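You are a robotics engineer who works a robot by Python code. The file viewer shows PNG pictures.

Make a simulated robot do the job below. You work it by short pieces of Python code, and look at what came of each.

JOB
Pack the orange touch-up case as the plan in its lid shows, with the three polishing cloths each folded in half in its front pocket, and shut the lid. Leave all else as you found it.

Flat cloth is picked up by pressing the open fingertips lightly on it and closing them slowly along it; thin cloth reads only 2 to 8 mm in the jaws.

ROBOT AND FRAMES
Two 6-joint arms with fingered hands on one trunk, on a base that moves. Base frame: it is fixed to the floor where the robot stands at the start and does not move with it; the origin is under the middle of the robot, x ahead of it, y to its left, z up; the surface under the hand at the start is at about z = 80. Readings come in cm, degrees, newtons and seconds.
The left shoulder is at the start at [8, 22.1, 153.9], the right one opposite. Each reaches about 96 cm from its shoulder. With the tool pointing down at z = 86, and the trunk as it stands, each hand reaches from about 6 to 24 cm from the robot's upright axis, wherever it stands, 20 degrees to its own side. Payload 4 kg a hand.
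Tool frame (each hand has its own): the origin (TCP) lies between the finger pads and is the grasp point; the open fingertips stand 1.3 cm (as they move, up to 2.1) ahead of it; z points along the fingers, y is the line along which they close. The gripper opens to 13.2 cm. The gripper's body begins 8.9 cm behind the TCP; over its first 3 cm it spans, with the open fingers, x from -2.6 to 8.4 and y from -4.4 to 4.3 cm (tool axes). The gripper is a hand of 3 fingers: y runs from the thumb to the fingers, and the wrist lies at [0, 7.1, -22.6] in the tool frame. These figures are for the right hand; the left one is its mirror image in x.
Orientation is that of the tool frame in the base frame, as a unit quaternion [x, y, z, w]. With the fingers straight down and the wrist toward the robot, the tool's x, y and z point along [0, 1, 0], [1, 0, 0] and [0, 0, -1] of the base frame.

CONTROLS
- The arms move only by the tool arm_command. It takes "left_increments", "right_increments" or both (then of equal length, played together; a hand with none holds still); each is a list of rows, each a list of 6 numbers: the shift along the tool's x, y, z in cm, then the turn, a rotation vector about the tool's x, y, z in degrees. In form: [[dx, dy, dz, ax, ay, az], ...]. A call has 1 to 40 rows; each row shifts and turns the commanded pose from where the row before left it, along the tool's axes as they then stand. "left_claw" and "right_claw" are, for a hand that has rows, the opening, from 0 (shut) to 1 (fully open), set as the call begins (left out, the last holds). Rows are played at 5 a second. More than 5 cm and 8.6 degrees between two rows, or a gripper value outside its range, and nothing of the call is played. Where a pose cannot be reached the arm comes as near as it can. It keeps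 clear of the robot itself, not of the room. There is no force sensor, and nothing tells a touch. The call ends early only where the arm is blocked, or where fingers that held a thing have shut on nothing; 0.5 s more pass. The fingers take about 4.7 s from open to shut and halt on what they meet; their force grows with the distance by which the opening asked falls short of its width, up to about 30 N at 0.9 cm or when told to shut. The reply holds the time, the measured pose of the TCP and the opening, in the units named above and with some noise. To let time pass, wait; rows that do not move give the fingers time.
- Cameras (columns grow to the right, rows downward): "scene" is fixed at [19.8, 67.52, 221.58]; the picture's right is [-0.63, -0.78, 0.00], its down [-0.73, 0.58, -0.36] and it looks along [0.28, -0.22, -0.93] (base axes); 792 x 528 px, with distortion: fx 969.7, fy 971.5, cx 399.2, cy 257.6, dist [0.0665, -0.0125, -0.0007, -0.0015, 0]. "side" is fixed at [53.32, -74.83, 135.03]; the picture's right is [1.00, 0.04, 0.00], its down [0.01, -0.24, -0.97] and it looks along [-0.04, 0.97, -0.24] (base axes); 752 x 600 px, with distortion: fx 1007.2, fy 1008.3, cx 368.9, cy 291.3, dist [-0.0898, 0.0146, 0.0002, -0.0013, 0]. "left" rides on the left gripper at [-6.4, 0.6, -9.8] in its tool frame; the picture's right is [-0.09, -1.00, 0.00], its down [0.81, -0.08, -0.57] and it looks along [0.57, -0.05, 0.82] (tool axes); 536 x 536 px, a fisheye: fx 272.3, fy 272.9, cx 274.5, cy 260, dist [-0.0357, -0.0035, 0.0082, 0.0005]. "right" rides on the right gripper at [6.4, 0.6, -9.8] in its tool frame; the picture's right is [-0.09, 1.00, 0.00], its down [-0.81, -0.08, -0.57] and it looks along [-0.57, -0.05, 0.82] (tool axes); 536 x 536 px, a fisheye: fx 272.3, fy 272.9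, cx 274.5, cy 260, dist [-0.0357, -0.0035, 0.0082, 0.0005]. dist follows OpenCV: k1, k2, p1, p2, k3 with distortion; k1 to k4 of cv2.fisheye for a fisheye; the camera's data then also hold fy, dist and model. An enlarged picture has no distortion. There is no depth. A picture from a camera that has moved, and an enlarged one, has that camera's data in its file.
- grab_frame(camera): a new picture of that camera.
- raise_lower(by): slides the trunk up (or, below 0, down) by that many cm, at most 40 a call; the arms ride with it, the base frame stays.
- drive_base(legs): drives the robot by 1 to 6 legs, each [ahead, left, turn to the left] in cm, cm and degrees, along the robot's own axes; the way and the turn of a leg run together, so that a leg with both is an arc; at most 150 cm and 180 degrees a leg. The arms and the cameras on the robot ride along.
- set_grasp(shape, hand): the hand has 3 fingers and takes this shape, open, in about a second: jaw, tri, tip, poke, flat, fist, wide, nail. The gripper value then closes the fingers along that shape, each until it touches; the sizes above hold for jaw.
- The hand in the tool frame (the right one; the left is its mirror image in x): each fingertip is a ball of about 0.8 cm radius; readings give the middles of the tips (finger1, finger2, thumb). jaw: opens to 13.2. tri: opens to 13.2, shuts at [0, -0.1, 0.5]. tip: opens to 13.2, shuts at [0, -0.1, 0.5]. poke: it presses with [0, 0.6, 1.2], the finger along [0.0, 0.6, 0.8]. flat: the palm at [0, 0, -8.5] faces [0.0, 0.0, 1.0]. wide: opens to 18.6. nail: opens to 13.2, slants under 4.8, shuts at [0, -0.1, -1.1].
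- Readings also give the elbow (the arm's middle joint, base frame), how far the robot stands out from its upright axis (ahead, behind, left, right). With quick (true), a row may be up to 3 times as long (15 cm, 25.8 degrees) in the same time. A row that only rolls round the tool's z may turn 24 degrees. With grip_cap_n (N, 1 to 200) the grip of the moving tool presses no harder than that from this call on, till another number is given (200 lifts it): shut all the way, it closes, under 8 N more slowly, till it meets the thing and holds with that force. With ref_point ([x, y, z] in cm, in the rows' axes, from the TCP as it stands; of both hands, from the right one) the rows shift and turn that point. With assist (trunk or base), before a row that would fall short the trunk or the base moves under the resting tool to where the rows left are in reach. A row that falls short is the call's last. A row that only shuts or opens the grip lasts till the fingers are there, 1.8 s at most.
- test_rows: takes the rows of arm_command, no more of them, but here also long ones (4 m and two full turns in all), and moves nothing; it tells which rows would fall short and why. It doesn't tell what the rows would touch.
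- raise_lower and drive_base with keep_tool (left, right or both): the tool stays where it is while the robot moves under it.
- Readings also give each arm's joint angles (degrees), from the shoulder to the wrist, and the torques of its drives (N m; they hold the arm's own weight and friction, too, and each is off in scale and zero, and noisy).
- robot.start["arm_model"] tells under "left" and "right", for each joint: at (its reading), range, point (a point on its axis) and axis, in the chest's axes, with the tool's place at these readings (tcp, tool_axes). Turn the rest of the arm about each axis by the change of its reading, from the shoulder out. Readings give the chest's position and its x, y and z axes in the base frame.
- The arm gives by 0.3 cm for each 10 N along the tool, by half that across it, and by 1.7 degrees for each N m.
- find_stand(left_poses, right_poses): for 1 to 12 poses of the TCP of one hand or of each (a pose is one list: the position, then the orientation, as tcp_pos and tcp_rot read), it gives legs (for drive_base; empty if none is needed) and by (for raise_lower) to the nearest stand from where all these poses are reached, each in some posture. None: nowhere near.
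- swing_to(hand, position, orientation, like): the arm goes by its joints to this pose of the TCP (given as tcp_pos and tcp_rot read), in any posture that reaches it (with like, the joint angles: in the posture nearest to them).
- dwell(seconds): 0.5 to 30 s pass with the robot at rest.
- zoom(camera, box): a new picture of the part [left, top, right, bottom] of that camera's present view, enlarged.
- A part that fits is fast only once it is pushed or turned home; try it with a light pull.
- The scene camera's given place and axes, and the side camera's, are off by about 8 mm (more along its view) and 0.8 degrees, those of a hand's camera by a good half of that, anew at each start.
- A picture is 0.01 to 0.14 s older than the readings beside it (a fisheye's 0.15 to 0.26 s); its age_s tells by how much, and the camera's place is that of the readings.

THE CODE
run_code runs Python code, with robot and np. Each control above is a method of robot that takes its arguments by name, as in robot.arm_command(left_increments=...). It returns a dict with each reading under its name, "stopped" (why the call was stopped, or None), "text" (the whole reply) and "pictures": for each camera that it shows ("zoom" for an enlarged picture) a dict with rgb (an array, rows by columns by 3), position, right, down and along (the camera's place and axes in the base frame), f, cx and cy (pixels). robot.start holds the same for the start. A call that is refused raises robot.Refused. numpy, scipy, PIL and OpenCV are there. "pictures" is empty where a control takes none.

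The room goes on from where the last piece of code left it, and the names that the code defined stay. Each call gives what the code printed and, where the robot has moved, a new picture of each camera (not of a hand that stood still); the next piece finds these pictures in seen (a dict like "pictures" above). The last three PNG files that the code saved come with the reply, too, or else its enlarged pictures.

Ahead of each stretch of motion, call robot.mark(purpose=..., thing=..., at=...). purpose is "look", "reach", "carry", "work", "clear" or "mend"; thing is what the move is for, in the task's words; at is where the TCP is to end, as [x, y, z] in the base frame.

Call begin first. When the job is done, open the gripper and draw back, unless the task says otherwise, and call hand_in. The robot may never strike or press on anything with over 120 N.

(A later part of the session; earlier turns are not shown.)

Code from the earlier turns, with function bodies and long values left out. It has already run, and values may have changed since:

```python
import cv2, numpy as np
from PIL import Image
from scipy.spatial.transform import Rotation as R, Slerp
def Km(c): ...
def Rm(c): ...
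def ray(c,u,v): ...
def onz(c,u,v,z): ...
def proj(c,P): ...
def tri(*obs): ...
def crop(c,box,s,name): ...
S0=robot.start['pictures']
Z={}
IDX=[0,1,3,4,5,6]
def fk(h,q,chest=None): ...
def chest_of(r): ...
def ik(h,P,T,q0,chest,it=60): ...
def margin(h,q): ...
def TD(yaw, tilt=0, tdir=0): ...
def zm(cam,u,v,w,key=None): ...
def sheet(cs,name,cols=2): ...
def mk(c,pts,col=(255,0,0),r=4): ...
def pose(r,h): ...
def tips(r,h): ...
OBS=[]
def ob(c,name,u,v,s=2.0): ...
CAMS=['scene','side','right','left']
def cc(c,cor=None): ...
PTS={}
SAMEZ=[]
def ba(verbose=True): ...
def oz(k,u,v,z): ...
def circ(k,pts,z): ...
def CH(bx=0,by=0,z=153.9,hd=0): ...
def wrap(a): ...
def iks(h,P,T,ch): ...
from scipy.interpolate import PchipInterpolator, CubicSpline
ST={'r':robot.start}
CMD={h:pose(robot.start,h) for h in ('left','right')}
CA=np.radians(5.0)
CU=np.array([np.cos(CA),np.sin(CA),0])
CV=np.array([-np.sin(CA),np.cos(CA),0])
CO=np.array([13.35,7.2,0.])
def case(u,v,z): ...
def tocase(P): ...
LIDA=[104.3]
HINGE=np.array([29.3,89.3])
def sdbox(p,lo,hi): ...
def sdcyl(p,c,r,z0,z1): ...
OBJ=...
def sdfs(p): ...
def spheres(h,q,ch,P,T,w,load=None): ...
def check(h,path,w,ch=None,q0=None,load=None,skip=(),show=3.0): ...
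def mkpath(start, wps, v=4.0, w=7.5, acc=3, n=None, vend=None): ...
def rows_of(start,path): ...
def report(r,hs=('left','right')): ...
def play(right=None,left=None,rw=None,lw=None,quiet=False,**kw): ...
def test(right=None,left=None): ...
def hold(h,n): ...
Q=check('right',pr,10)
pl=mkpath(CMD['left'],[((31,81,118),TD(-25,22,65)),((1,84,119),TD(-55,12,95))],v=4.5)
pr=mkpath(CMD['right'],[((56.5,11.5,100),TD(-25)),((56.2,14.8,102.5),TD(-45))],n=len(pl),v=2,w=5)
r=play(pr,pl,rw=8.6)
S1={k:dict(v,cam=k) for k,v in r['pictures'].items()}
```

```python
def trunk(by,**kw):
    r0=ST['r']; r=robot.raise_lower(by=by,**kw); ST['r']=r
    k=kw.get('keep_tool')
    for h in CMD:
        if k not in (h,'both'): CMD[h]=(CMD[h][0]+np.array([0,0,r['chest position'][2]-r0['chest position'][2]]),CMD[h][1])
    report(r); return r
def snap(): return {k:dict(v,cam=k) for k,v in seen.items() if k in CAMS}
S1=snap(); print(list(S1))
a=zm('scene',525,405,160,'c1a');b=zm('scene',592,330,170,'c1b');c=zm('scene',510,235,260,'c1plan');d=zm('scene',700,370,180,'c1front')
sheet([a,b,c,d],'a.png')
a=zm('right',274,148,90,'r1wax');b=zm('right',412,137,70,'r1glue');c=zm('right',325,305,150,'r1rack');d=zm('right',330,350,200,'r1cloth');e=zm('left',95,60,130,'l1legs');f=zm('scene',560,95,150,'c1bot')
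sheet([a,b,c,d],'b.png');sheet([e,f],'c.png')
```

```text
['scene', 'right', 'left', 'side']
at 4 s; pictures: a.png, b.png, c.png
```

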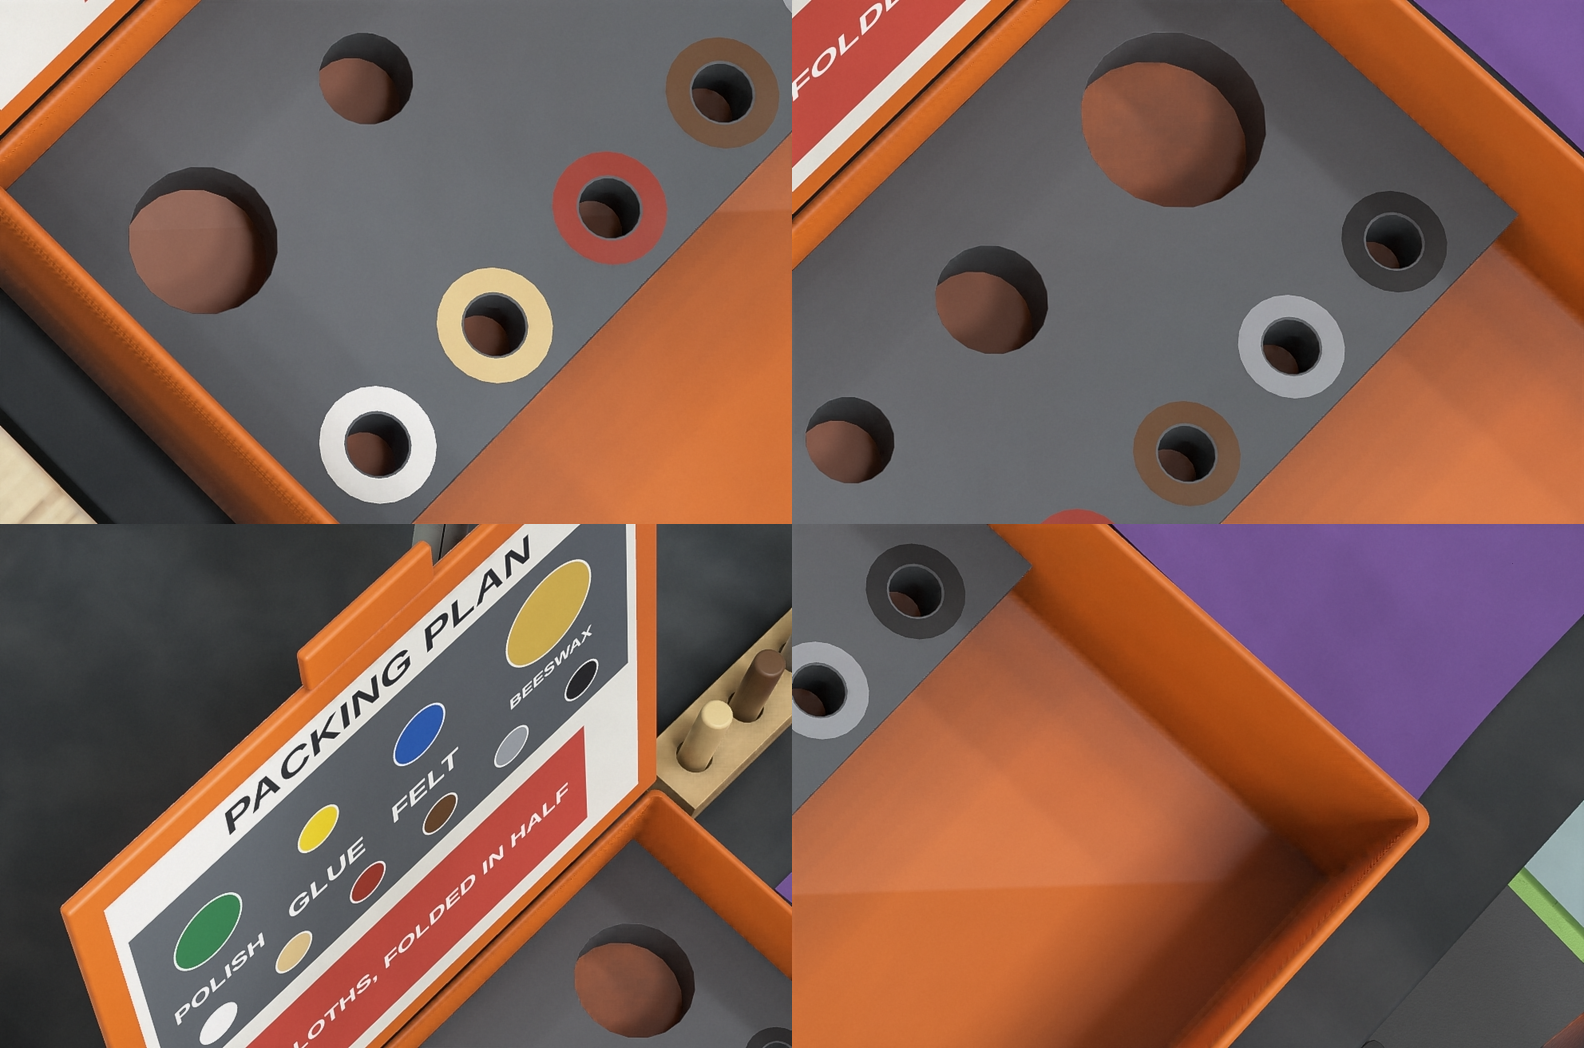

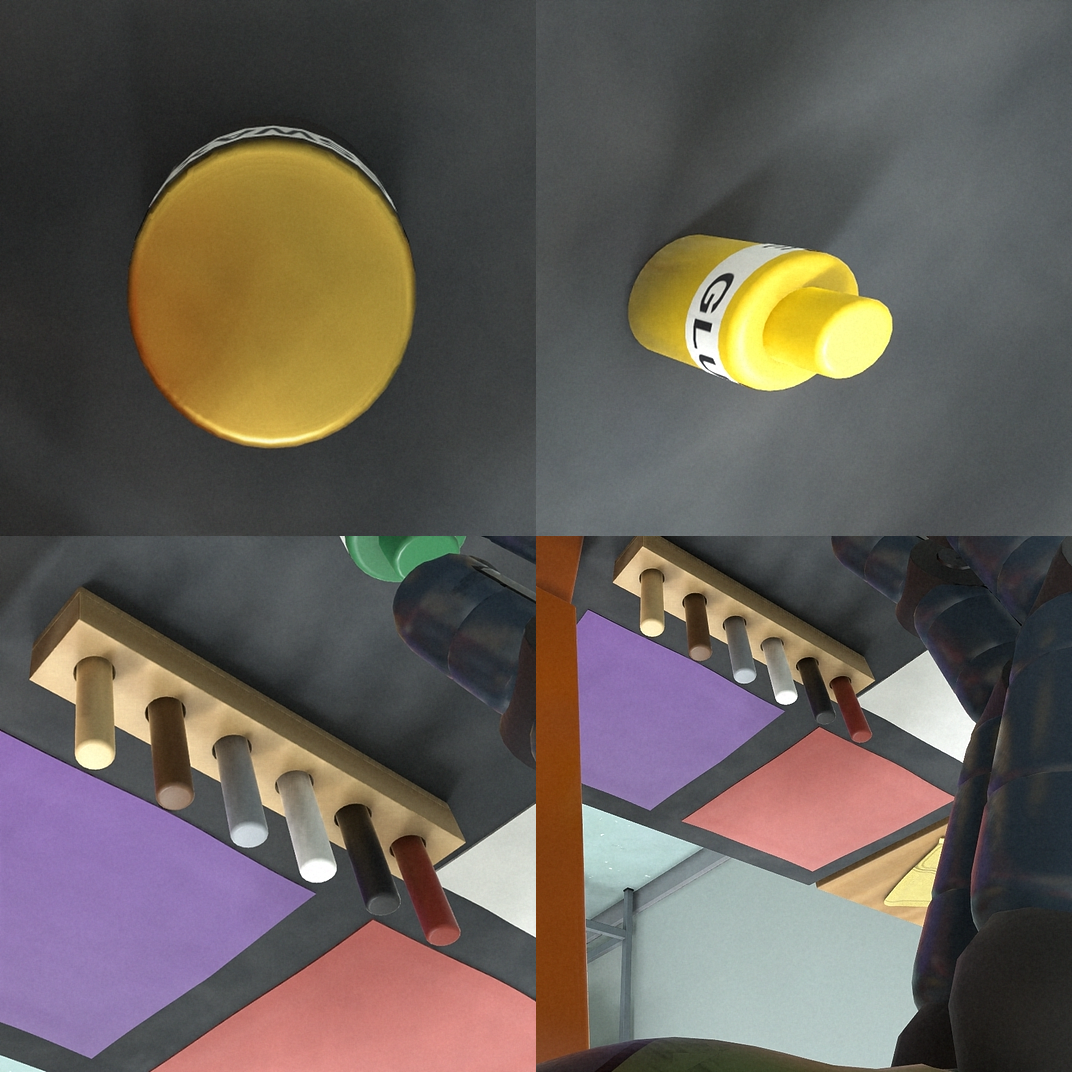

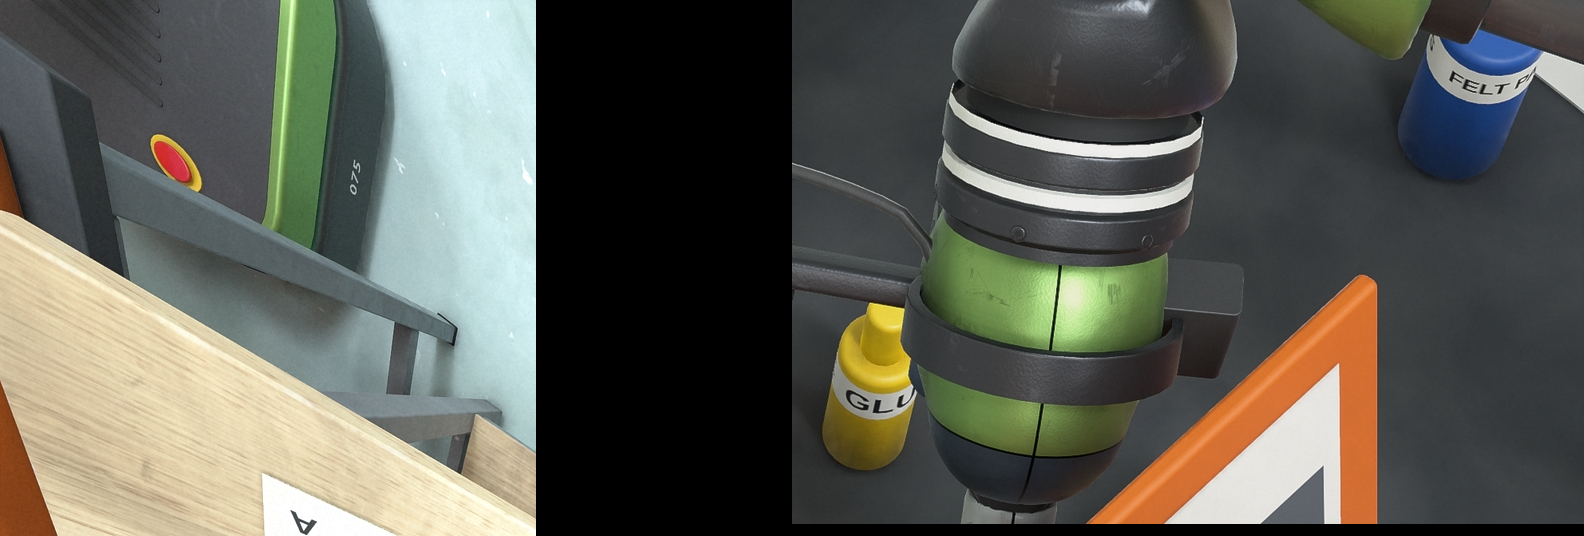

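```python
for n,p in dict(h_white=(378,444.5),h_tan=(495,325),h_red=(610,208),h_brown=(723,92.5),h_polish=(203,240.5),h_glue=(366,78)).items(): ob('c1a',n,*p,1.5)
for n,p in dict(h_wax=(382,119.5),h_felt=(200,299.5),h_glue=(58,440),h_brown=(395,453),h_grey=(499.5,346.5),h_black=(602,241),foam_rf=(726,214)).items(): ob('c1b',n,*p,1.5)
for n,p in dict(h_tan=(84,241),h_red=(62,313),h_brown=(37,392),h_polish=(335.5,181),h_glue=(320,276),h_felt=(303.5,376.5)).items(): ob('s0foam',n,*p)
SAMEZ[2]=['h_white','foam_lf','foam_rf','h_tan','h_red','h_brown','h_grey','h_black','h_polish','h_glue','h_felt','h_wax']
ob('r1wax','wax',272,294,3)
ob('r1glue','glue',318,337,3);ob('r0glue','glue',287,362,3)
for n,p in dict(s_tan=(95,216),s_brown=(177,259),s_grey=(250,298),s_white=(319,334),s_black=(384,367),s_red=(446,398),pur_a=(316,359),red_a=(373,384),pur_d=(92,523)).items(): ob('r1rack',n,*p,2.5)
for n,p in dict(pur_b=(51,72),red_c=(277,335),red_d=(145,286),red_b=(419,265)).items(): ob('r1cloth',n,*p,2)
SAMEZ[1]=['wh_a','pur_a','pur_b','red_a','pur_d','red_b','red_c','red_d']
ba()
zf=PTS['h_white'][2]
print('dia',[round(circ(k,p,zf)[1],2) for k,p in [('c1a',[(129,240),(277,240),(203,167),(203,314)]),('c1a',[(319,78),(413,78),(366,32),(366,124)]),('c1b',[(144,299),(256,299),(200,245),(200,354)]),('c1b',[(289,119),(474,119),(382,32),(382,207)]),('c1a',[(463,325),(526,325),(495,294),(495,356)])]])
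print('wax',circ('r1wax',[(128,294),(416,294),(272,139),(272,448)],PTS['wax'][2]-.2))
print('rim fr',oz('c1front',628,296,89.3),'floor fr',oz('c1front',539,354,80.4),'table edge',oz('c1front',575,520,80),oz('c1front',790,277,80))
print('legs',oz('l1legs',455,343,0),oz('l1legs',500,415,0))
for z in (20,25,30): print(z,'base corner',oz('l1legs',268,228,z),oz('l1legs',283,10,z),oz('c1front',716,358,z))
print('base low',oz('l1legs',385,100,8),oz('l1legs',365,260,8),oz('l1legs',255,272,8))
print('felt base',circ('c1bot',[(607,130),(660,181),(625,165),(700,165)],80.2),'glue base',circ('c1bot',[(31,432),(72,470),(45,460),(108,450)],80.2))
```

```text
scene [-0.14 -0.23  0.19 -0.03  0.92  0.37]
side [-0.3  -0.26 -0.32  0.2  -0.27 -0.48]
right [-0.02  0.11  0.48 -0.31 -0.48 -0.05]
left [-0.07  0.13 -0.77 -0.05 -0.05  0.17]
foam_lf [24.58 39.37 83.44] [0.07 0.37]
foam_rf [27.19  8.47 83.42] [0.]
glue [67.48  5.1  88.12] [0.06 0.06]
h_black [29.07 12.2  83.42] [0.]
h_brown [28.2  22.15 83.42] [0.   0.01 0.01]
h_felt [35.79 23.52 83.42] [0.01 0.01]
h_glue [35.25 30.09 83.42] [0.02 0.01 0.03]
h_grey [28.63 17.19 83.42] [0.]
h_polish [34.64 37.07 83.42] [0.01 0.03]
h_red [27.78 27.14 83.42] [0.01 0.02]
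h_tan [27.36 32.11 83.42] [0.   0.02]
h_wax [36.52 14.85 83.42] [0.]
h_white [26.94 37.11 83.42] [0.01 0.03 0.01]
pur_a [ 37.62 -18.09  80.48] [0.02 0.05 0.09]
pur_b [35.97  4.65 80.48] [0.03 0.11]
pur_d [ 14.68 -19.95  80.48] [0.]
rack_ff [ 46.98 -16.93  84.63] [0.]
red_a [ 38.21 -22.7   80.47] [0.1  0.13 0.05]
red_b [ 39.38 -45.77  80.48] [0.]
red_c [ 17.02 -47.27  80.48] [0.]
red_d [ 15.07 -24.56  80.48] [0.]
rim_rb [42.21  9.72 89.29] [0.07 0.04]
s_black [ 44.83 -11.9   88.36] [0.01 0.03 0.02]
s_brown [43.83  0.04 88.36] [0.01 0.02 0.07]
s_grey [44.14 -3.95 88.36] [0.01 0.04 0.01]
s_red [ 45.17 -15.92  88.36] [0.02 0.06 0.04]
s_tan [43.48  4.02 88.36] [0.01 0.03 0.04 0.06]
s_white [44.48 -7.9  88.36] [0.   0.01 0.01]
wax [56.14 15.2  84.91] [0.13 0.02 0.11]
wh_a [ 42.68 -21.96  80.48] [0.]
fixed [0.06 0.07 0.07 0.17 0.02 0.11 0.14 0.07 0.1  0.07]
dia [np.float64(4.37), np.float64(2.81), np.float64(3.59), np.float64(5.99), np.float64(1.84)]
wax (array([55.96, 14.96]), np.float64(5.765338607402908))
rim fr [12.98  7.38 89.3 ] floor fr [13.03  7.16 80.4 ] table edge [ 8.31 10.19 80.  ] [ 9.41 -1.65 80.  ]
legs [13.06 40.41  0.  ] [19.84 53.39  0.  ]
20 base corner [16.14 19.28 20.  ] [-8.72 19.29 20.  ] [  4.42 -25.17  20.  ]
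25 base corner [15.21 21.96 25.  ] [-8.5  21.97 25.  ] [  4.81 -22.87  25.  ]
30 base corner [14.28 24.63 30.  ] [-8.29 24.64 30.  ] [  5.2  -20.57  30.  ]
base low [-11.3   25.28   8.  ] [11.12 26.23  8.  ] [26.75 11.55  8.  ]
felt base (array([ 63.98, -16.9 ]), np.float64(3.3063218080496664)) glue base (array([67.78,  4.92]), np.float64(2.5146187149155805))
at 4 s; pictures: none, as the robot has not moved
```

```python
r=trunk(-14)
a=zm('right',272,190,170,'r2wax');b=zm('side',440,545,150,'s2')
sheet([mk(a,proj(cc(a),[PTS['wax']])),mk(b,proj(cc(b),tips(r,'right')))],'a.png')
print(r['right_fingertips'])
```

```text
left tcp [  0.92  83.93 105.23] err [-0.08 -0.07  0.2 ] [0.09 0.1  0.02] w 13.19 q [93.1, 29.0, 0.0, 97.4, -20.6, -79.4, -150.8]
right tcp [55.99 14.6  88.77] err [-0.21 -0.2   0.24] [ 0.04 -0.11  0.03] w 8.57 q [-30.7, 40.0, 0.0, 52.7, 39.5, -101.0, 80.5]
t 6.5 stopped None chest [0.27, 0.36, 139.93] base [0.26, -0.09, -0.2]
[[1.17, 5.09, 0.51], [-1.18, 5.13, 0.48], [-0.03, -5.17, 0.4]]
at 7 s; pictures: scene, right, left, side, a.png
```

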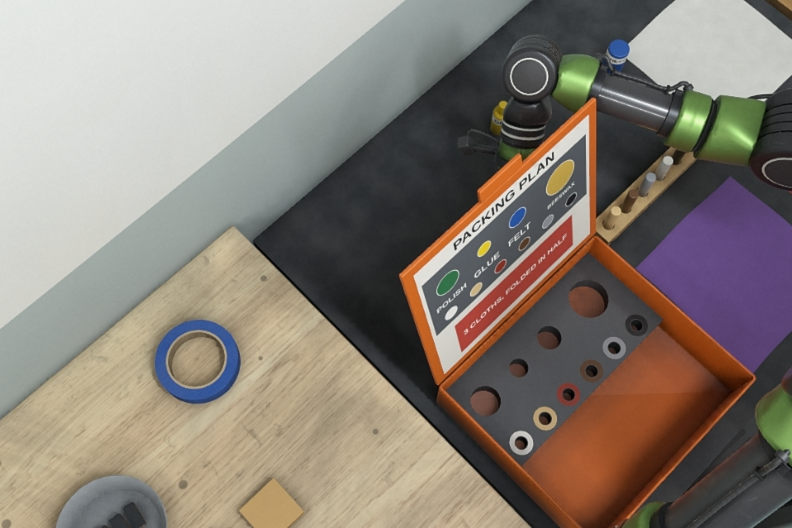

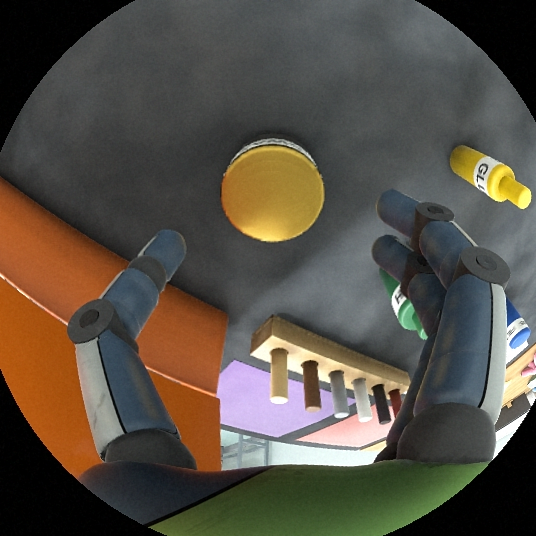

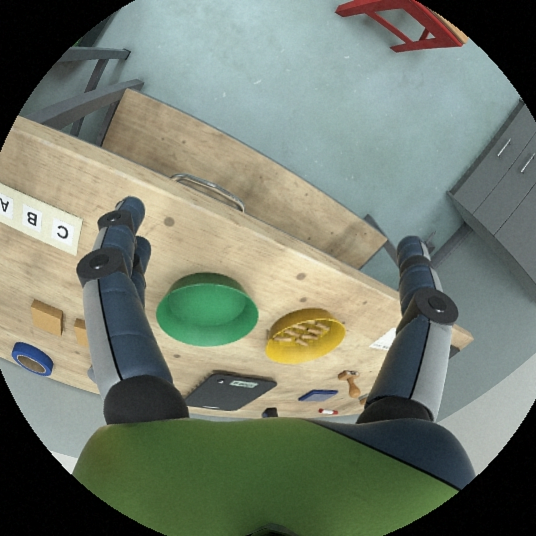

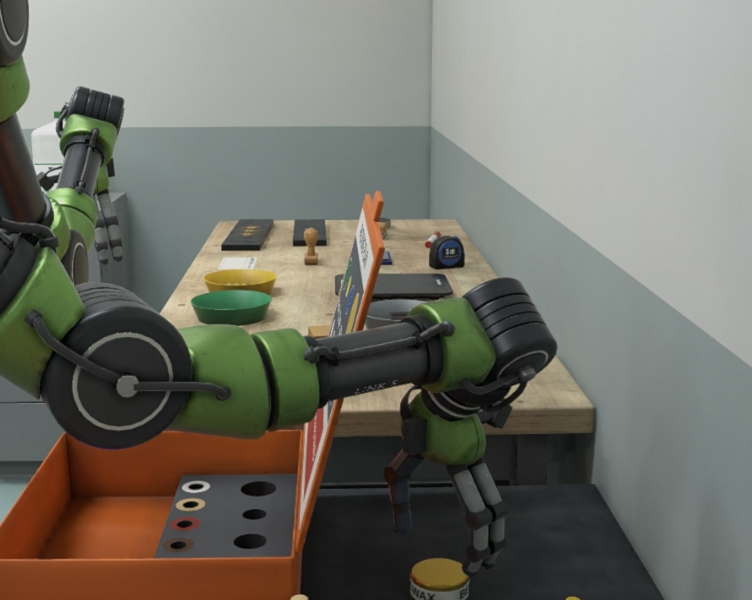

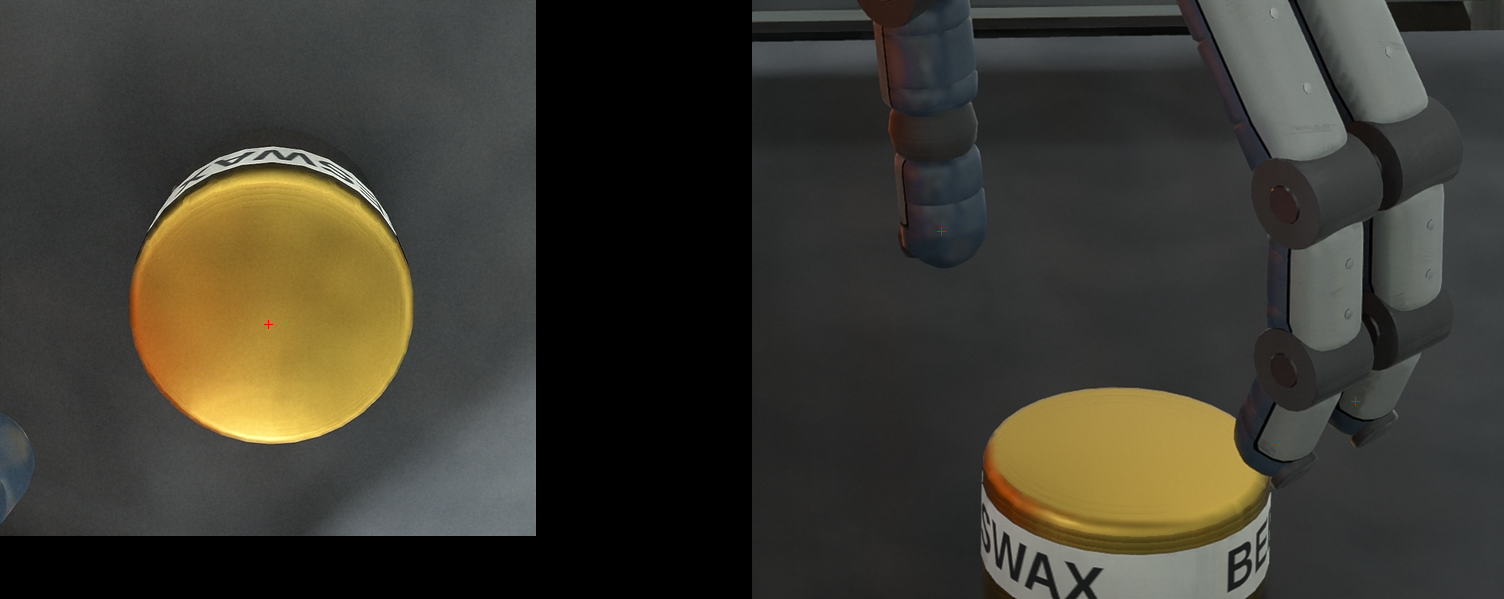

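```python
OBS[:]=[o for o in OBS if not (isinstance(o[3],str) and o[3]=='wax')]
def obc(k,name,pts,z,s=3):
    c,d=circ(k,pts,z); u,v=proj(cc(Z[k]),[[c[0],c[1],z]])[0]; ob(k,name,u,v,s); print(k,c,round(d,2))
obc('r0wax','wax',[(144,303),(398,303),(271,144),(271,463)],84.5)
obc('r1wax','wax',[(128,294),(416,294),(272,139),(272,448)],84.5)
obc('r2wax','wax',[(130,305),(413,305),(272,165),(272,444)],84.5)
ob('s0wax','wax',371,448,6)
t2=tips(ST['r'],'right'); ob('s2',t2[2],192,226,4)
ba(['wax','h_wax','glue'])
def sync(*hs):
    for h in hs or CMD: CMD[h]=pose(ST['r'],h)
sync()
for h in CMD: print(CMD[h][0])
```

```text
r0wax [56.04 15.07] 5.78
r1wax [55.93 14.93] 5.81
r2wax [56.09 15.09] 5.73
scene [-0.13 -0.33  0.15 -0.08  0.92  0.37]
side [-0.34 -0.4  -0.45  0.11 -0.27 -0.5 ]
right [-0.02  0.15  0.45 -0.18 -0.48 -0.01]
left [-0.07  0.13 -0.77 -0.05 -0.05  0.17]
glue [67.52  5.09 88.1 ] [0.07 0.08]
h_wax [36.49 14.83 83.33] [0.]
wax [56.1  15.08 84.68] [0.04 0.15 0.07 0.06]
fixed [0.06 0.07 0.06 0.18 0.02 0.14 0.12 0.07 0.1  0.07 0.07]
[  0.92  83.93 105.23]
[55.99 14.6  88.77]
at 7 s; pictures: none, as the robot has not moved
```

```python
p=mkpath(CMD['right'],[((56.05,15.05,86.8),TD(-45)),((56.05,15.1,84.25),TD(-45))],v=1.5,acc=2)
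check('right',p,7.5)
r=play(p,rw=7.6)
r=play(hold('right',1),rw=0,grip_cap_n=15)
print(r['right_fingertips'])
a=zm('right',275,240,270,'r3');b=zm('side',445,520,200,'s3')
sheet([mk(a,proj(cc(a),tips(r,'right'))),mk(b,proj(cc(b),tips(r,'right')))],'a.png')
```

```text
right 5 rows; ik err 0.01 margin 16 at 0 max dq 4.3 end q [-31.  44.   0.  37.  39. -92.  74.] {'lid': (2.1, 'fore', 1), 'table': (2.2, 'finger', 4), 'wax': (0.8, 'finger', 4)}
right tcp [56.   15.08 84.18] err [-0.05 -0.02 -0.07] [-0.04  0.11  0.03] w 7.45 q [-31.1, 42.9, 0.0, 39.6, 38.8, -93.0, 74.5]
t 7.9 stopped None chest [0.24, 0.33, 139.94] base [0.26, -0.09, -0.2]
right tcp [56.03 15.15 84.16] err [-0.02  0.05 -0.09] [-0.04  0.11  0.03] w 4.96 q [-31.2, 43.1, 0.0, 39.2, 38.7, -92.8, 74.4]
t 9.6 stopped None chest [0.22, 0.35, 139.94] base [0.26, -0.09, -0.2]
[[1.21, 3.32, 0.46], [-1.21, 3.29, 0.49], [0.02, -3.28, 0.4]]
at 10 s; pictures: scene, right, side, a.png
```

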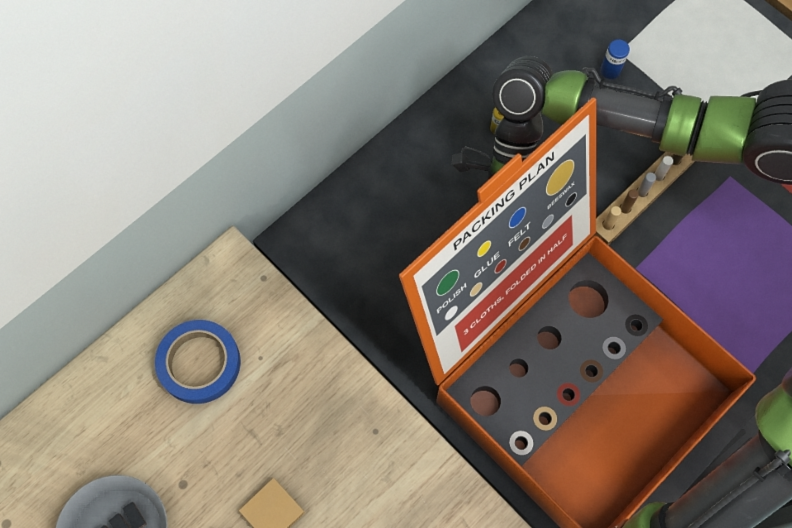

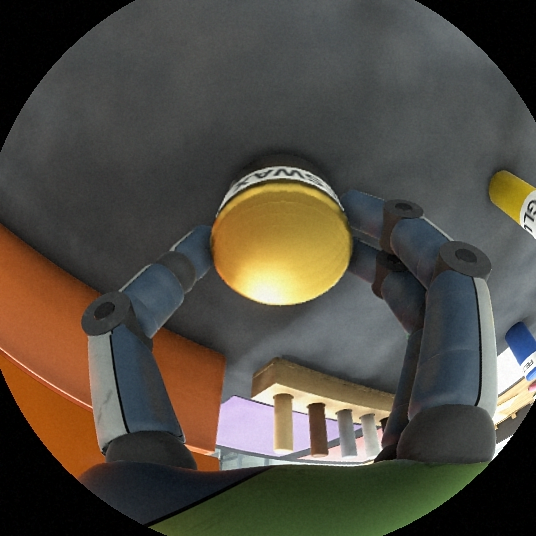

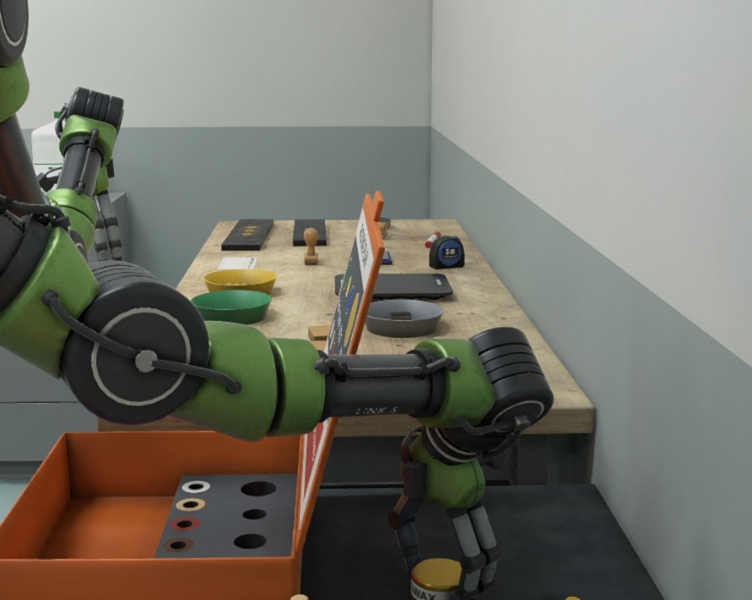

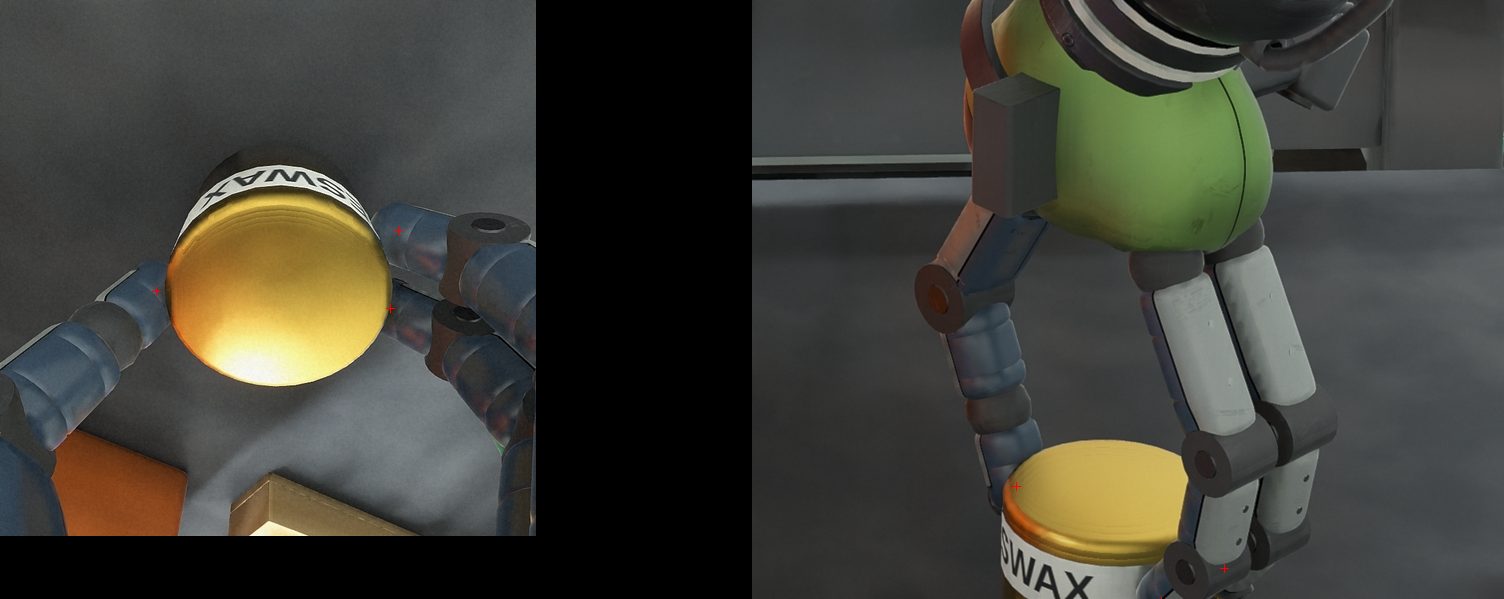

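```python
def intool(c,u,v,ax,val,h='right',r=None):
    P,T=pose(r or ST['r'],h); o,d=ray(cc(c),u,v); o=T.T@(o-P); d=T.T@d; return o+d*(val-o[ax])/d[ax]
S3=snap()
print('thumb knuckle',intool(Z['s3'],186,298,0,-1.0),intool(S3['right'],104,312,0,1.0))
print('finger knuckle',intool(Z['s3'],454,462,0,-2.1),intool(S3['right'],464,256,0,2.1),'distal',intool(Z['s3'],434,572,0,-2.1),intool(S3['right'],403,209,0,2.1))
print('open: ',intool(S0['right'],99,315,0,1.0,r=robot.start),intool(S0['right'],484,260,0,2.1,r=robot.start))
print('tin',circ('r3',[(166,288),(392,288),(279,191),(279,386)],84.5))
for n in ('h_wax','h_felt','h_glue','h_polish','h_white','h_black','rim_rb','foam_rf','foam_lf'): print(n,tocase(PTS[n]))
print(tocase(oz('c0wax',341,158,83.35)),tocase(oz('c1a',8,186,83.35)))
```

```text
thumb knuckle [-1.   -5.46 -4.77] [ 1.   -5.42 -4.71]
finger knuckle [-2.1   5.47 -4.72] [ 2.1   5.17 -4.64] distal [-2.1   4.93 -1.4 ] [ 2.1   4.44 -1.72]
open:  [ 1.   -5.74 -4.75] [ 2.1   5.86 -4.79]
tin (array([55.96, 14.9 ]), np.float64(5.954706610785409))
h_wax [23.71  5.59 83.33]
h_felt [23.74 14.29 83.33]
h_glue [23.77 20.89 83.33]
h_polish [23.78 27.9  83.32]
h_white [16.1  28.6  83.32]
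h_black [16.05  3.59 83.33]
rim_rb [28.94 -0.02 89.23]
foam_rf [13.85  0.03 83.33]
foam_lf [13.95 31.06 83.34]
[28.79  0.06 83.35] [28.93 30.86 83.35]
at 10 s; pictures: none, as the robot has not moved
```

```python
def spheres(h,q,ch,P,T,w,load=None):
    _,_,pts,axs=fk(h,q,ch); S=[]; sg=1 if h=='right' else -1
    for s in np.linspace(0,1,6): S.append((*(pts[1]+(pts[3]-pts[1])*s),5.5,'upper'))
    S.append((*pts[3],7,'elbow'))
    for s in np.linspace(0,1,9): S.append((*(pts[4]+(pts[5]-pts[4])*s),4.2,'fore'))
    S.append((*pts[5],5,'wrist'));S.append((*pts[6],4,'wrist'))
    L=[(0,y,z,2.9,'palm') for y in (-1.6,1.6) for z in (-11.3,-14)]+[(sg*x,0.6,-10.4,1.7,'cam') for x in (5,6.8)]+[(-sg*3.6,0,z,1,'box') for z in (-10,-12.5)]
    ty=w/2+0.82; b=np.array([3.3,-9.2]); t=np.array([ty,0.45]); D=np.linalg.norm(t-b); e=(t-b)/D; l1,l2=5.05,5.55
    a=min(l1,(D*D+l1*l1-l2*l2)/(2*D)); k=b+e*a+np.array([e[1],-e[0]])*np.sqrt(l1*l1-a*a)
    for x,s in ((1.2,1),(-1.2,1),(0,-1)):
        for p,r in ((b,1),((b+k)/2,1),(k,1.15),(k+(t-k)*.3+[.15,0],.95),(k+(t-k)*.62+[.4*(s>0),0],.95),(t,.85)): L.append((x,s*p[0],p[1],r,'finger'))
    if load: L+=[(*l,'load') for l in load]
    for x,y,z,r,n in L: S.append((*(P+T@np.array([x,y,z])),r,n))
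    return np.array([s[:3] for s in S]),np.array([s[3] for s in S]),[s[4] for s in S]
def sdfs(p):
    c=tocase(p); a=np.radians(LIDA[0]); du=c[:,0]-HINGE[0]; dz=c[:,2]-HINGE[1]
    l=np.stack([-du*np.cos(a)*-1+dz*np.sin(a),c[:,1],du*np.sin(a)-dz*np.cos(a)],1)
    o={'lid':np.minimum(sdbox(l,[0,-0.4,-0.2],[30.5,31.5,0.8]),sdbox(l,[30,11.5,-0.2],[33,20,0.8]))}
    o['walls']=np.min([sdbox(c,[-.5,-.5,80],[0,31.5,89.3]),sdbox(c,[28.85,-.5,80],[29.4,31.5,89.3]),sdbox(c,[-.5,-.5,80],[29.4,0,89.3]),sdbox(c,[-.5,31,80],[29.4,31.5,89.3])],0)
    o['foam']=sdbox(c,[13.9,0,80],[29,31,83.35])
    o['table']=np.minimum(sdbox(p,[7,-50,70],[81,50,80.1]),sdbox(p,[10,47,70],[82,200,90]))
    o['wall']=81-p[:,0]
    for n,(xy,r,zt) in OBJ.items(): o[n]=sdcyl(p,xy,r,80,zt)
    return o
# sanity of the lid model: its top corner and a point 3 cm behind / in front of it
print([sdfs(np.array([p]))['lid'] for p in ([50.24,10.5,119.1],[46.5,10.5,104],[49.5,15,104],[43,15,104],[35,15,119])])
def cyl(r,z0,z1): 
    rr=min(r,1.0); return [((r-rr)*np.cos(a),(r-rr)*np.sin(a),z,rr*1.15) for a in (np.arange(8)*np.pi/4 if r>1 else [0]) for z in np.linspace(z0+rr,z1-rr,3)]
OBJ.pop('wax',None)
H=PTS['h_wax']
wp=[((56.6,13.8,91),TD(-45)),((57.5,5,97),TD(-28,6,25)),((54,-1.5,98),TD(15,25,22)),((46,-1.5,98),TD(68,29,32)),((38.5,6.5,97),TD(118,12,45)),((H[0]-.2,H[1]-.2,94.5),TD(137)),((H[0],H[1],88.8),TD(137))]
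p=mkpath(CMD['right'],wp,v=4,w=8)
Q=check('right',p,5,load=cyl(2.9,-.7,4.1));print(Q[::3][:,IDX].round(0))
print(np.abs([np.linalg.norm(r[3:]) for r in rows_of(CMD['right'],p)]).max())
check('right',[(np.array([H[0],H[1],z]),TD(137)) for z in (87,86,85.2,84.8)],5.8,q0=Q[-1]);
```

```text
[array([14.06]), array([6.72]), array([9.99]), array([3.72]), array([0.02])]
right 31 rows; ik err 0.01 margin -23 at 12 max dq 10.0 end q [ -61.   16.    0.   91.  -42. -112.  -91.] {'lid': (-3.3, 'palm', 27), 'walls': (1.6, 'finger', 30), 'foam': (1.2, 'load', 30), 'table': (0.6, 'load', 0)}
[[ -31.   44.   38.   39.  -93.   74.]
 [ -28.   40.   60.   40. -109.   81.]
 [ -22.   34.   78.   35. -129.   60.]
 [ -21.   25.   94.   20. -136.   32.]
 [ -25.   19.  105.    1. -138.    3.]
 [ -30.   12.  113.  -18. -135.  -25.]
 [ -35.    5.  122.  -30. -128.  -49.]
 [ -42.    4.  123.  -39. -124.  -69.]
 [ -52.    8.  116.  -45. -122.  -86.]
 [ -61.   18.   98.  -45. -118.  -98.]
 [ -61.   16.   91.  -42. -112.  -91.]]
7.986492287166001
right 4 rows; ik err 0.01 margin 6 at 0 max dq 1.4 end q [ -61.   15.    0.   85.  -41. -107.  -86.] {'lid': (-1.6, 'palm', 0), 'walls': (0.2, 'finger', 3), 'foam': (0.2, 'finger', 3)}
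at 10 s; pictures: none, as the robot has not moved
```

```python
def sdfs(p):
    c=tocase(p); a=np.radians(LIDA[0]); du=c[:,0]-HINGE[0]; dz=c[:,2]-HINGE[1]
    l=np.stack([-du*np.cos(a)+dz*np.sin(a),c[:,1],du*np.sin(a)+dz*np.cos(a)],1)
    o={'lid':np.minimum(sdbox(l,[0,-0.4,-0.2],[30.8,31.5,0.8]),sdbox(l,[30,11.5,-0.2],[33,20,0.8]))}
    o['walls']=np.min([sdbox(c,[-.5,-.5,80],[0,31.5,89.3]),sdbox(c,[28.85,-.5,80],[29.4,31.5,89.3]),sdbox(c,[-.5,-.5,80],[29.4,0,89.3]),sdbox(c,[-.5,31,80],[29.4,31.5,89.3])],0)
    o['foam']=sdbox(c,[13.9,0,80],[29,31,83.35])
    o['table']=np.minimum(sdbox(p,[7,-50,70],[81,50,80.1]),sdbox(p,[10,47,70],[82,200,90]))
    o['wall']=81-p[:,0]
    for n,(xy,r,zt) in OBJ.items(): o[n]=sdcyl(p,xy,r,80,zt)
    return o
print([sdfs(np.array([p]))['lid'] for p in ([50.24,10.5,119.1],[46.5,10.5,104],[49.5,15,104],[43,15,104],[35,15,119])])
s0=(CMD['right'][0]+[0,0,14],CMD['right'][1])
wp=[((57,7,97),TD(-28,3,25)),((54.5,0,95.5),TD(15,10,22)),((46,-1,95.5),TD(68,12,32)),((38.5,6.5,96),TD(118,4,45)),((H[0],H[1],97.5),TD(137))]
p=mkpath(s0,wp,v=4,w=8)
Q=check('right',p,5,load=cyl(2.9,-.7,4.1),ch=CH(z=153.9));print(Q[::3][:,IDX].round(0))
for dz in (3,6,9): check('right',[(np.array([H[0],H[1],97.5-dz]),TD(137))],5,q0=Q[-1],ch=CH(z=153.9-dz),load=cyl(2.9,-.7,4.1))
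check('right',[(np.array([H[0],H[1],z]),TD(137)) for z in (87,86,85.2,84.8)],5.8,q0=Q[-1],ch=CH(z=145));
```

```text
[array([-0.01]), array([-0.46]), array([2.73]), array([2.54]), array([13.97])]
right 26 rows; ik err 0.01 margin -8 at 11 max dq 8.7 end q [ -61.   15.    0.   84.  -40. -106.  -85.] {'lid': (2.3, 'fore', 0), 'walls': (2.5, 'load', 21), 'brown': (2.7, 'load', 15), 'grey': (2.9, 'load', 16)}
[[ -31.   43.   39.   38.  -93.   73.]
 [ -25.   37.   47.   31. -107.   53.]
 [ -23.   31.   57.   18. -117.   28.]
 [ -25.   25.   67.    2. -122.    4.]
 [ -30.   17.   78.  -13. -123.  -19.]
 [ -35.    9.   90.  -25. -119.  -41.]
 [ -43.    5.   94.  -33. -114.  -59.]
 [ -52.    7.   92.  -39. -109.  -74.]
 [ -60.   14.   84.  -40. -106.  -84.]]
right 1 rows; ik err 0.01 margin 9 at 0 max dq 0 end q [ -61.   15.    0.   84.  -40. -106.  -85.] {'lid': (2.7, 'load', 0), 'walls': (2.7, 'load', 0)}
right 1 rows; ik err 0.01 margin 9 at 0 max dq 0 end q [ -61.   15.    0.   84.  -40. -106.  -85.] {'lid': (2.2, 'finger', 0), 'walls': (2.1, 'load', 0)}
right 1 rows; ik err 0.01 margin 9 at 0 max dq 0 end q [ -61.   15.    0.   84.  -40. -106.  -85.] {'lid': (1.5, 'finger', 0), 'walls': (1.5, 'finger', 0), 'foam': (0.9, 'load', 0)}
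right 4 rows; ik err 0.00 margin 11 at 0 max dq 1.7 end q [ -61.   15.    0.   77.  -39. -101.  -81.] {'lid': (0.5, 'finger', 3), 'walls': (0.2, 'finger', 3), 'foam': (0.2, 'finger', 3)}
at 10 s; pictures: none, as the robot has not moved
```

```python
wp=[((57,7,97.3),TD(-28,6,25)),((54.5,0,96.5),TD(15,19,22)),((46,-1,96.5),TD(68,22,32)),((38.5,6.5,96.5),TD(118,7,45)),((H[0],H[1],97.5),TD(137))]
p=mkpath(s0,wp,v=4,w=8)
Q=check('right',p,5,load=cyl(2.9,-.7,4.1),ch=CH(z=153.9))
if min(margin('right',q) for q in Q)>0:
    robot.mark(purpose='carry',thing='beeswax tin',at=[36.5,14.8,85])
    r=trunk(14)
    assert r['right_width']>4.5
    p=mkpath(CMD['right'],wp,v=4,w=8)
    r=play(p)
    a=zm('right',275,230,270,'r4');b=zm('scene',590,310,170,'c4')
    sheet([mk(a,proj(cc(a),[PTS[n] for n in PTS if n[:2]=='h_'])),mk(b,proj(cc(b),tips(r,'right')))],'a.png')
```

```text
right 27 rows; ik err 0.01 margin -3 at 11 max dq 8.4 end q [ -61.   15.    0.   84.  -40. -106.  -85.] {'lid': (2.2, 'fore', 0)}
at 10 s; pictures: none, as the robot has not moved
```

```python
wp=[((57,7,97.3),TD(-28,8,25)),((54.5,0,96.5),TD(15,26,22)),((46,-1,96.5),TD(68,29,32)),((38.5,6.5,96.5),TD(118,9,45)),((H[0],H[1],97.5),TD(137))]
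p=mkpath(s0,wp,v=4,w=8)
Q=check('right',p,5,load=cyl(2.9,-.7,4.1),ch=CH(z=153.9))
if min(margin('right',q) for q in Q)>0:
    robot.mark(purpose='carry',thing='beeswax tin',at=[36.5,14.8,85])
    r=trunk(14)
    assert r['right_width']>4.5
    p=mkpath(CMD['right'],wp,v=4,w=8)
    r=play(p)
    a=zm('right',275,230,270,'r4');b=zm('scene',590,310,170,'c4')
    sheet([mk(a,proj(cc(a),[PTS[n] for n in PTS if n[:2]=='h_'])),mk(b,proj(cc(b),tips(r,'right')))],'a.png')
```

```text
right 27 rows; ik err 0.01 margin 3 at 10 max dq 8.6 end q [ -61.   15.    0.   84.  -40. -106.  -85.] {'lid': (2.2, 'fore', 0)}
left tcp [  0.87  83.91 119.03] err [-0.05 -0.02 -0.14] [-0.15  0.06  0.12] w 13.19 q [93.2, 28.9, 0.0, 97.4, -20.5, -79.3, -150.8]
right tcp [56.07 15.17 98.09] err [ 0.02  0.07 -0.1 ] [-0.04  0.11  0.03] w 4.96 q [-31.2, 43.1, 0.0, 39.3, 38.7, -92.8, 74.4]
t 12.0 stopped None chest [0.29, 0.38, 153.88] base [0.26, -0.09, -0.2]
right tcp [36.42 14.92 97.51] err [-0.07  0.09  0.01] [0.   0.   0.13] w 4.96 q [-60.9, 14.6, 0.0, 84.4, -40.3, -105.6, -85.1]
t 18.2 stopped None chest [0.15, 0.38, 153.88] base [0.26, -0.09, -0.2]
at 18 s; pictures: scene, right, left, side, a.png
```

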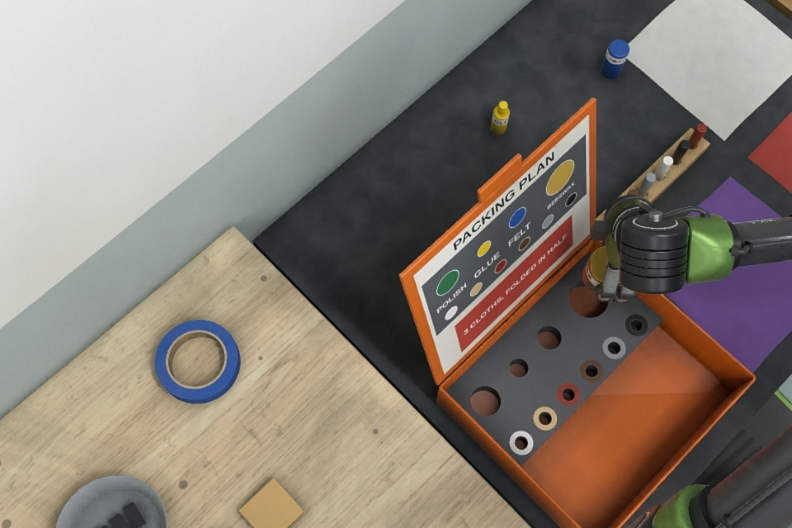

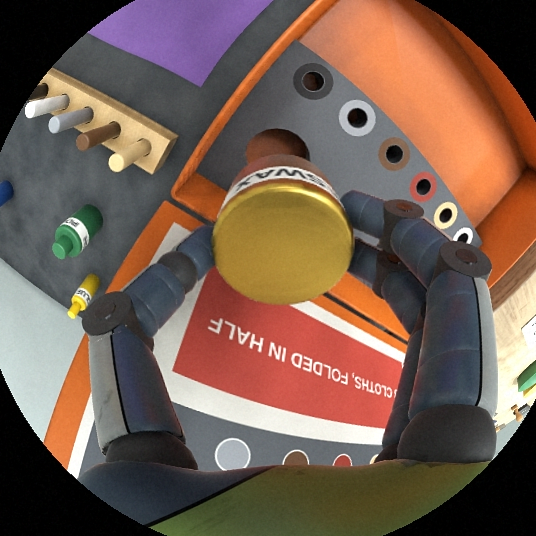

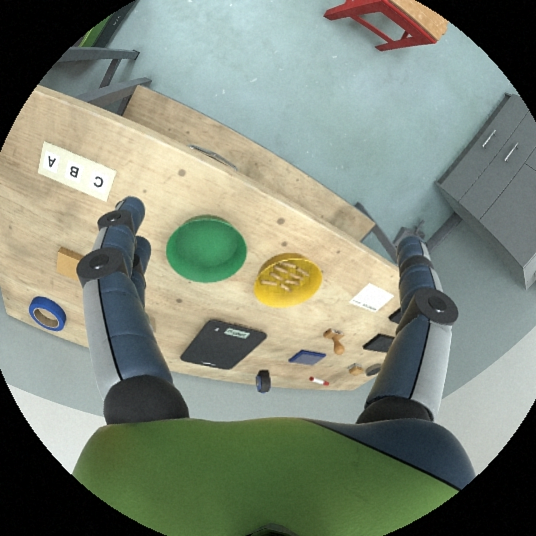

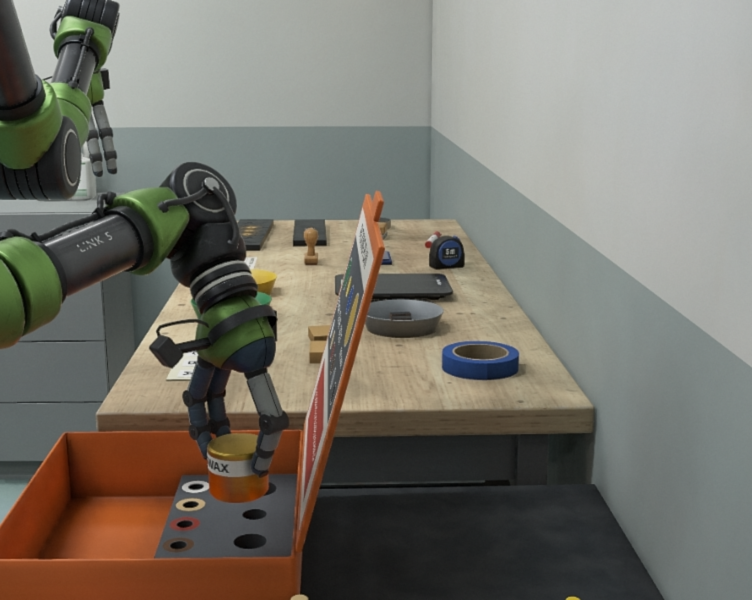

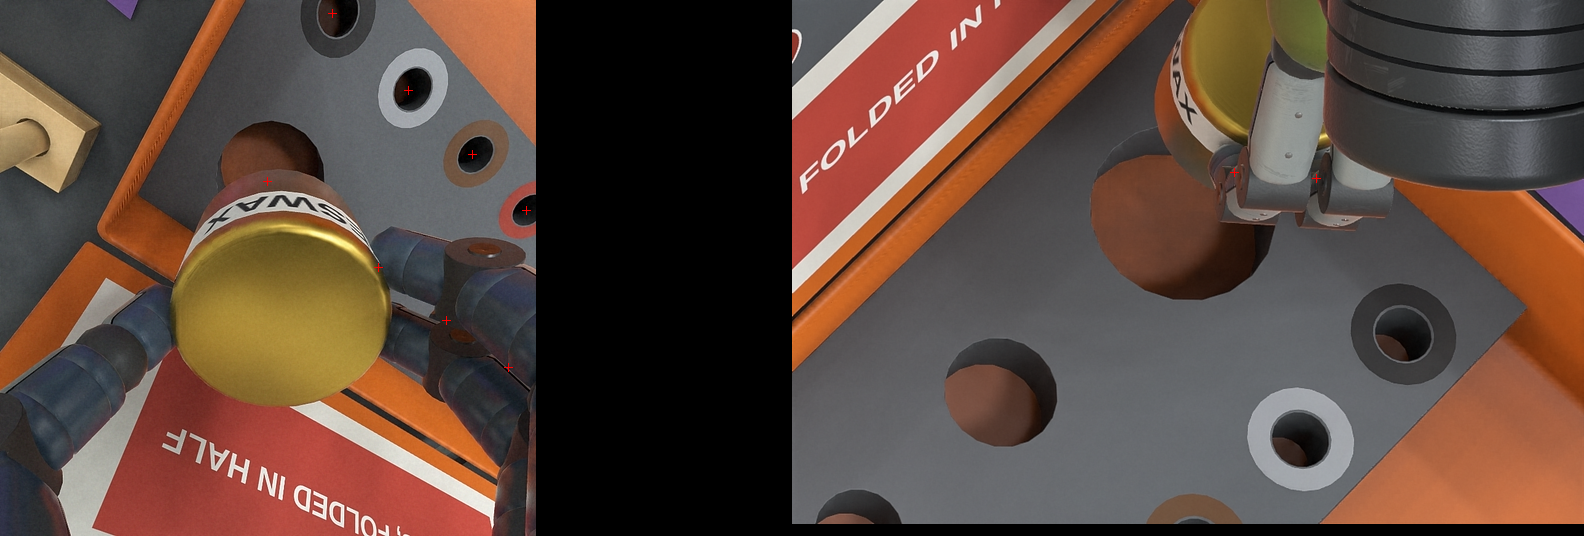

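```python
S4=snap()
a=zm('right',365,130,170,'r4h');b=zm('right',92,130,130,'r4s');c=zm('right',80,262,130,'r4b');d=zm('right',283,215,190,'r4t')
sheet([a,b,c,d],'a.png')
e=zm('side',240,465,130,'s4');f=zm('scene',560,90,160,'c4bot')
sheet([mk(e,proj(cc(e),tips(ST['r'],'right'))),f],'b.png')
```

```text
at 18 s; pictures: a.png, b.png
```

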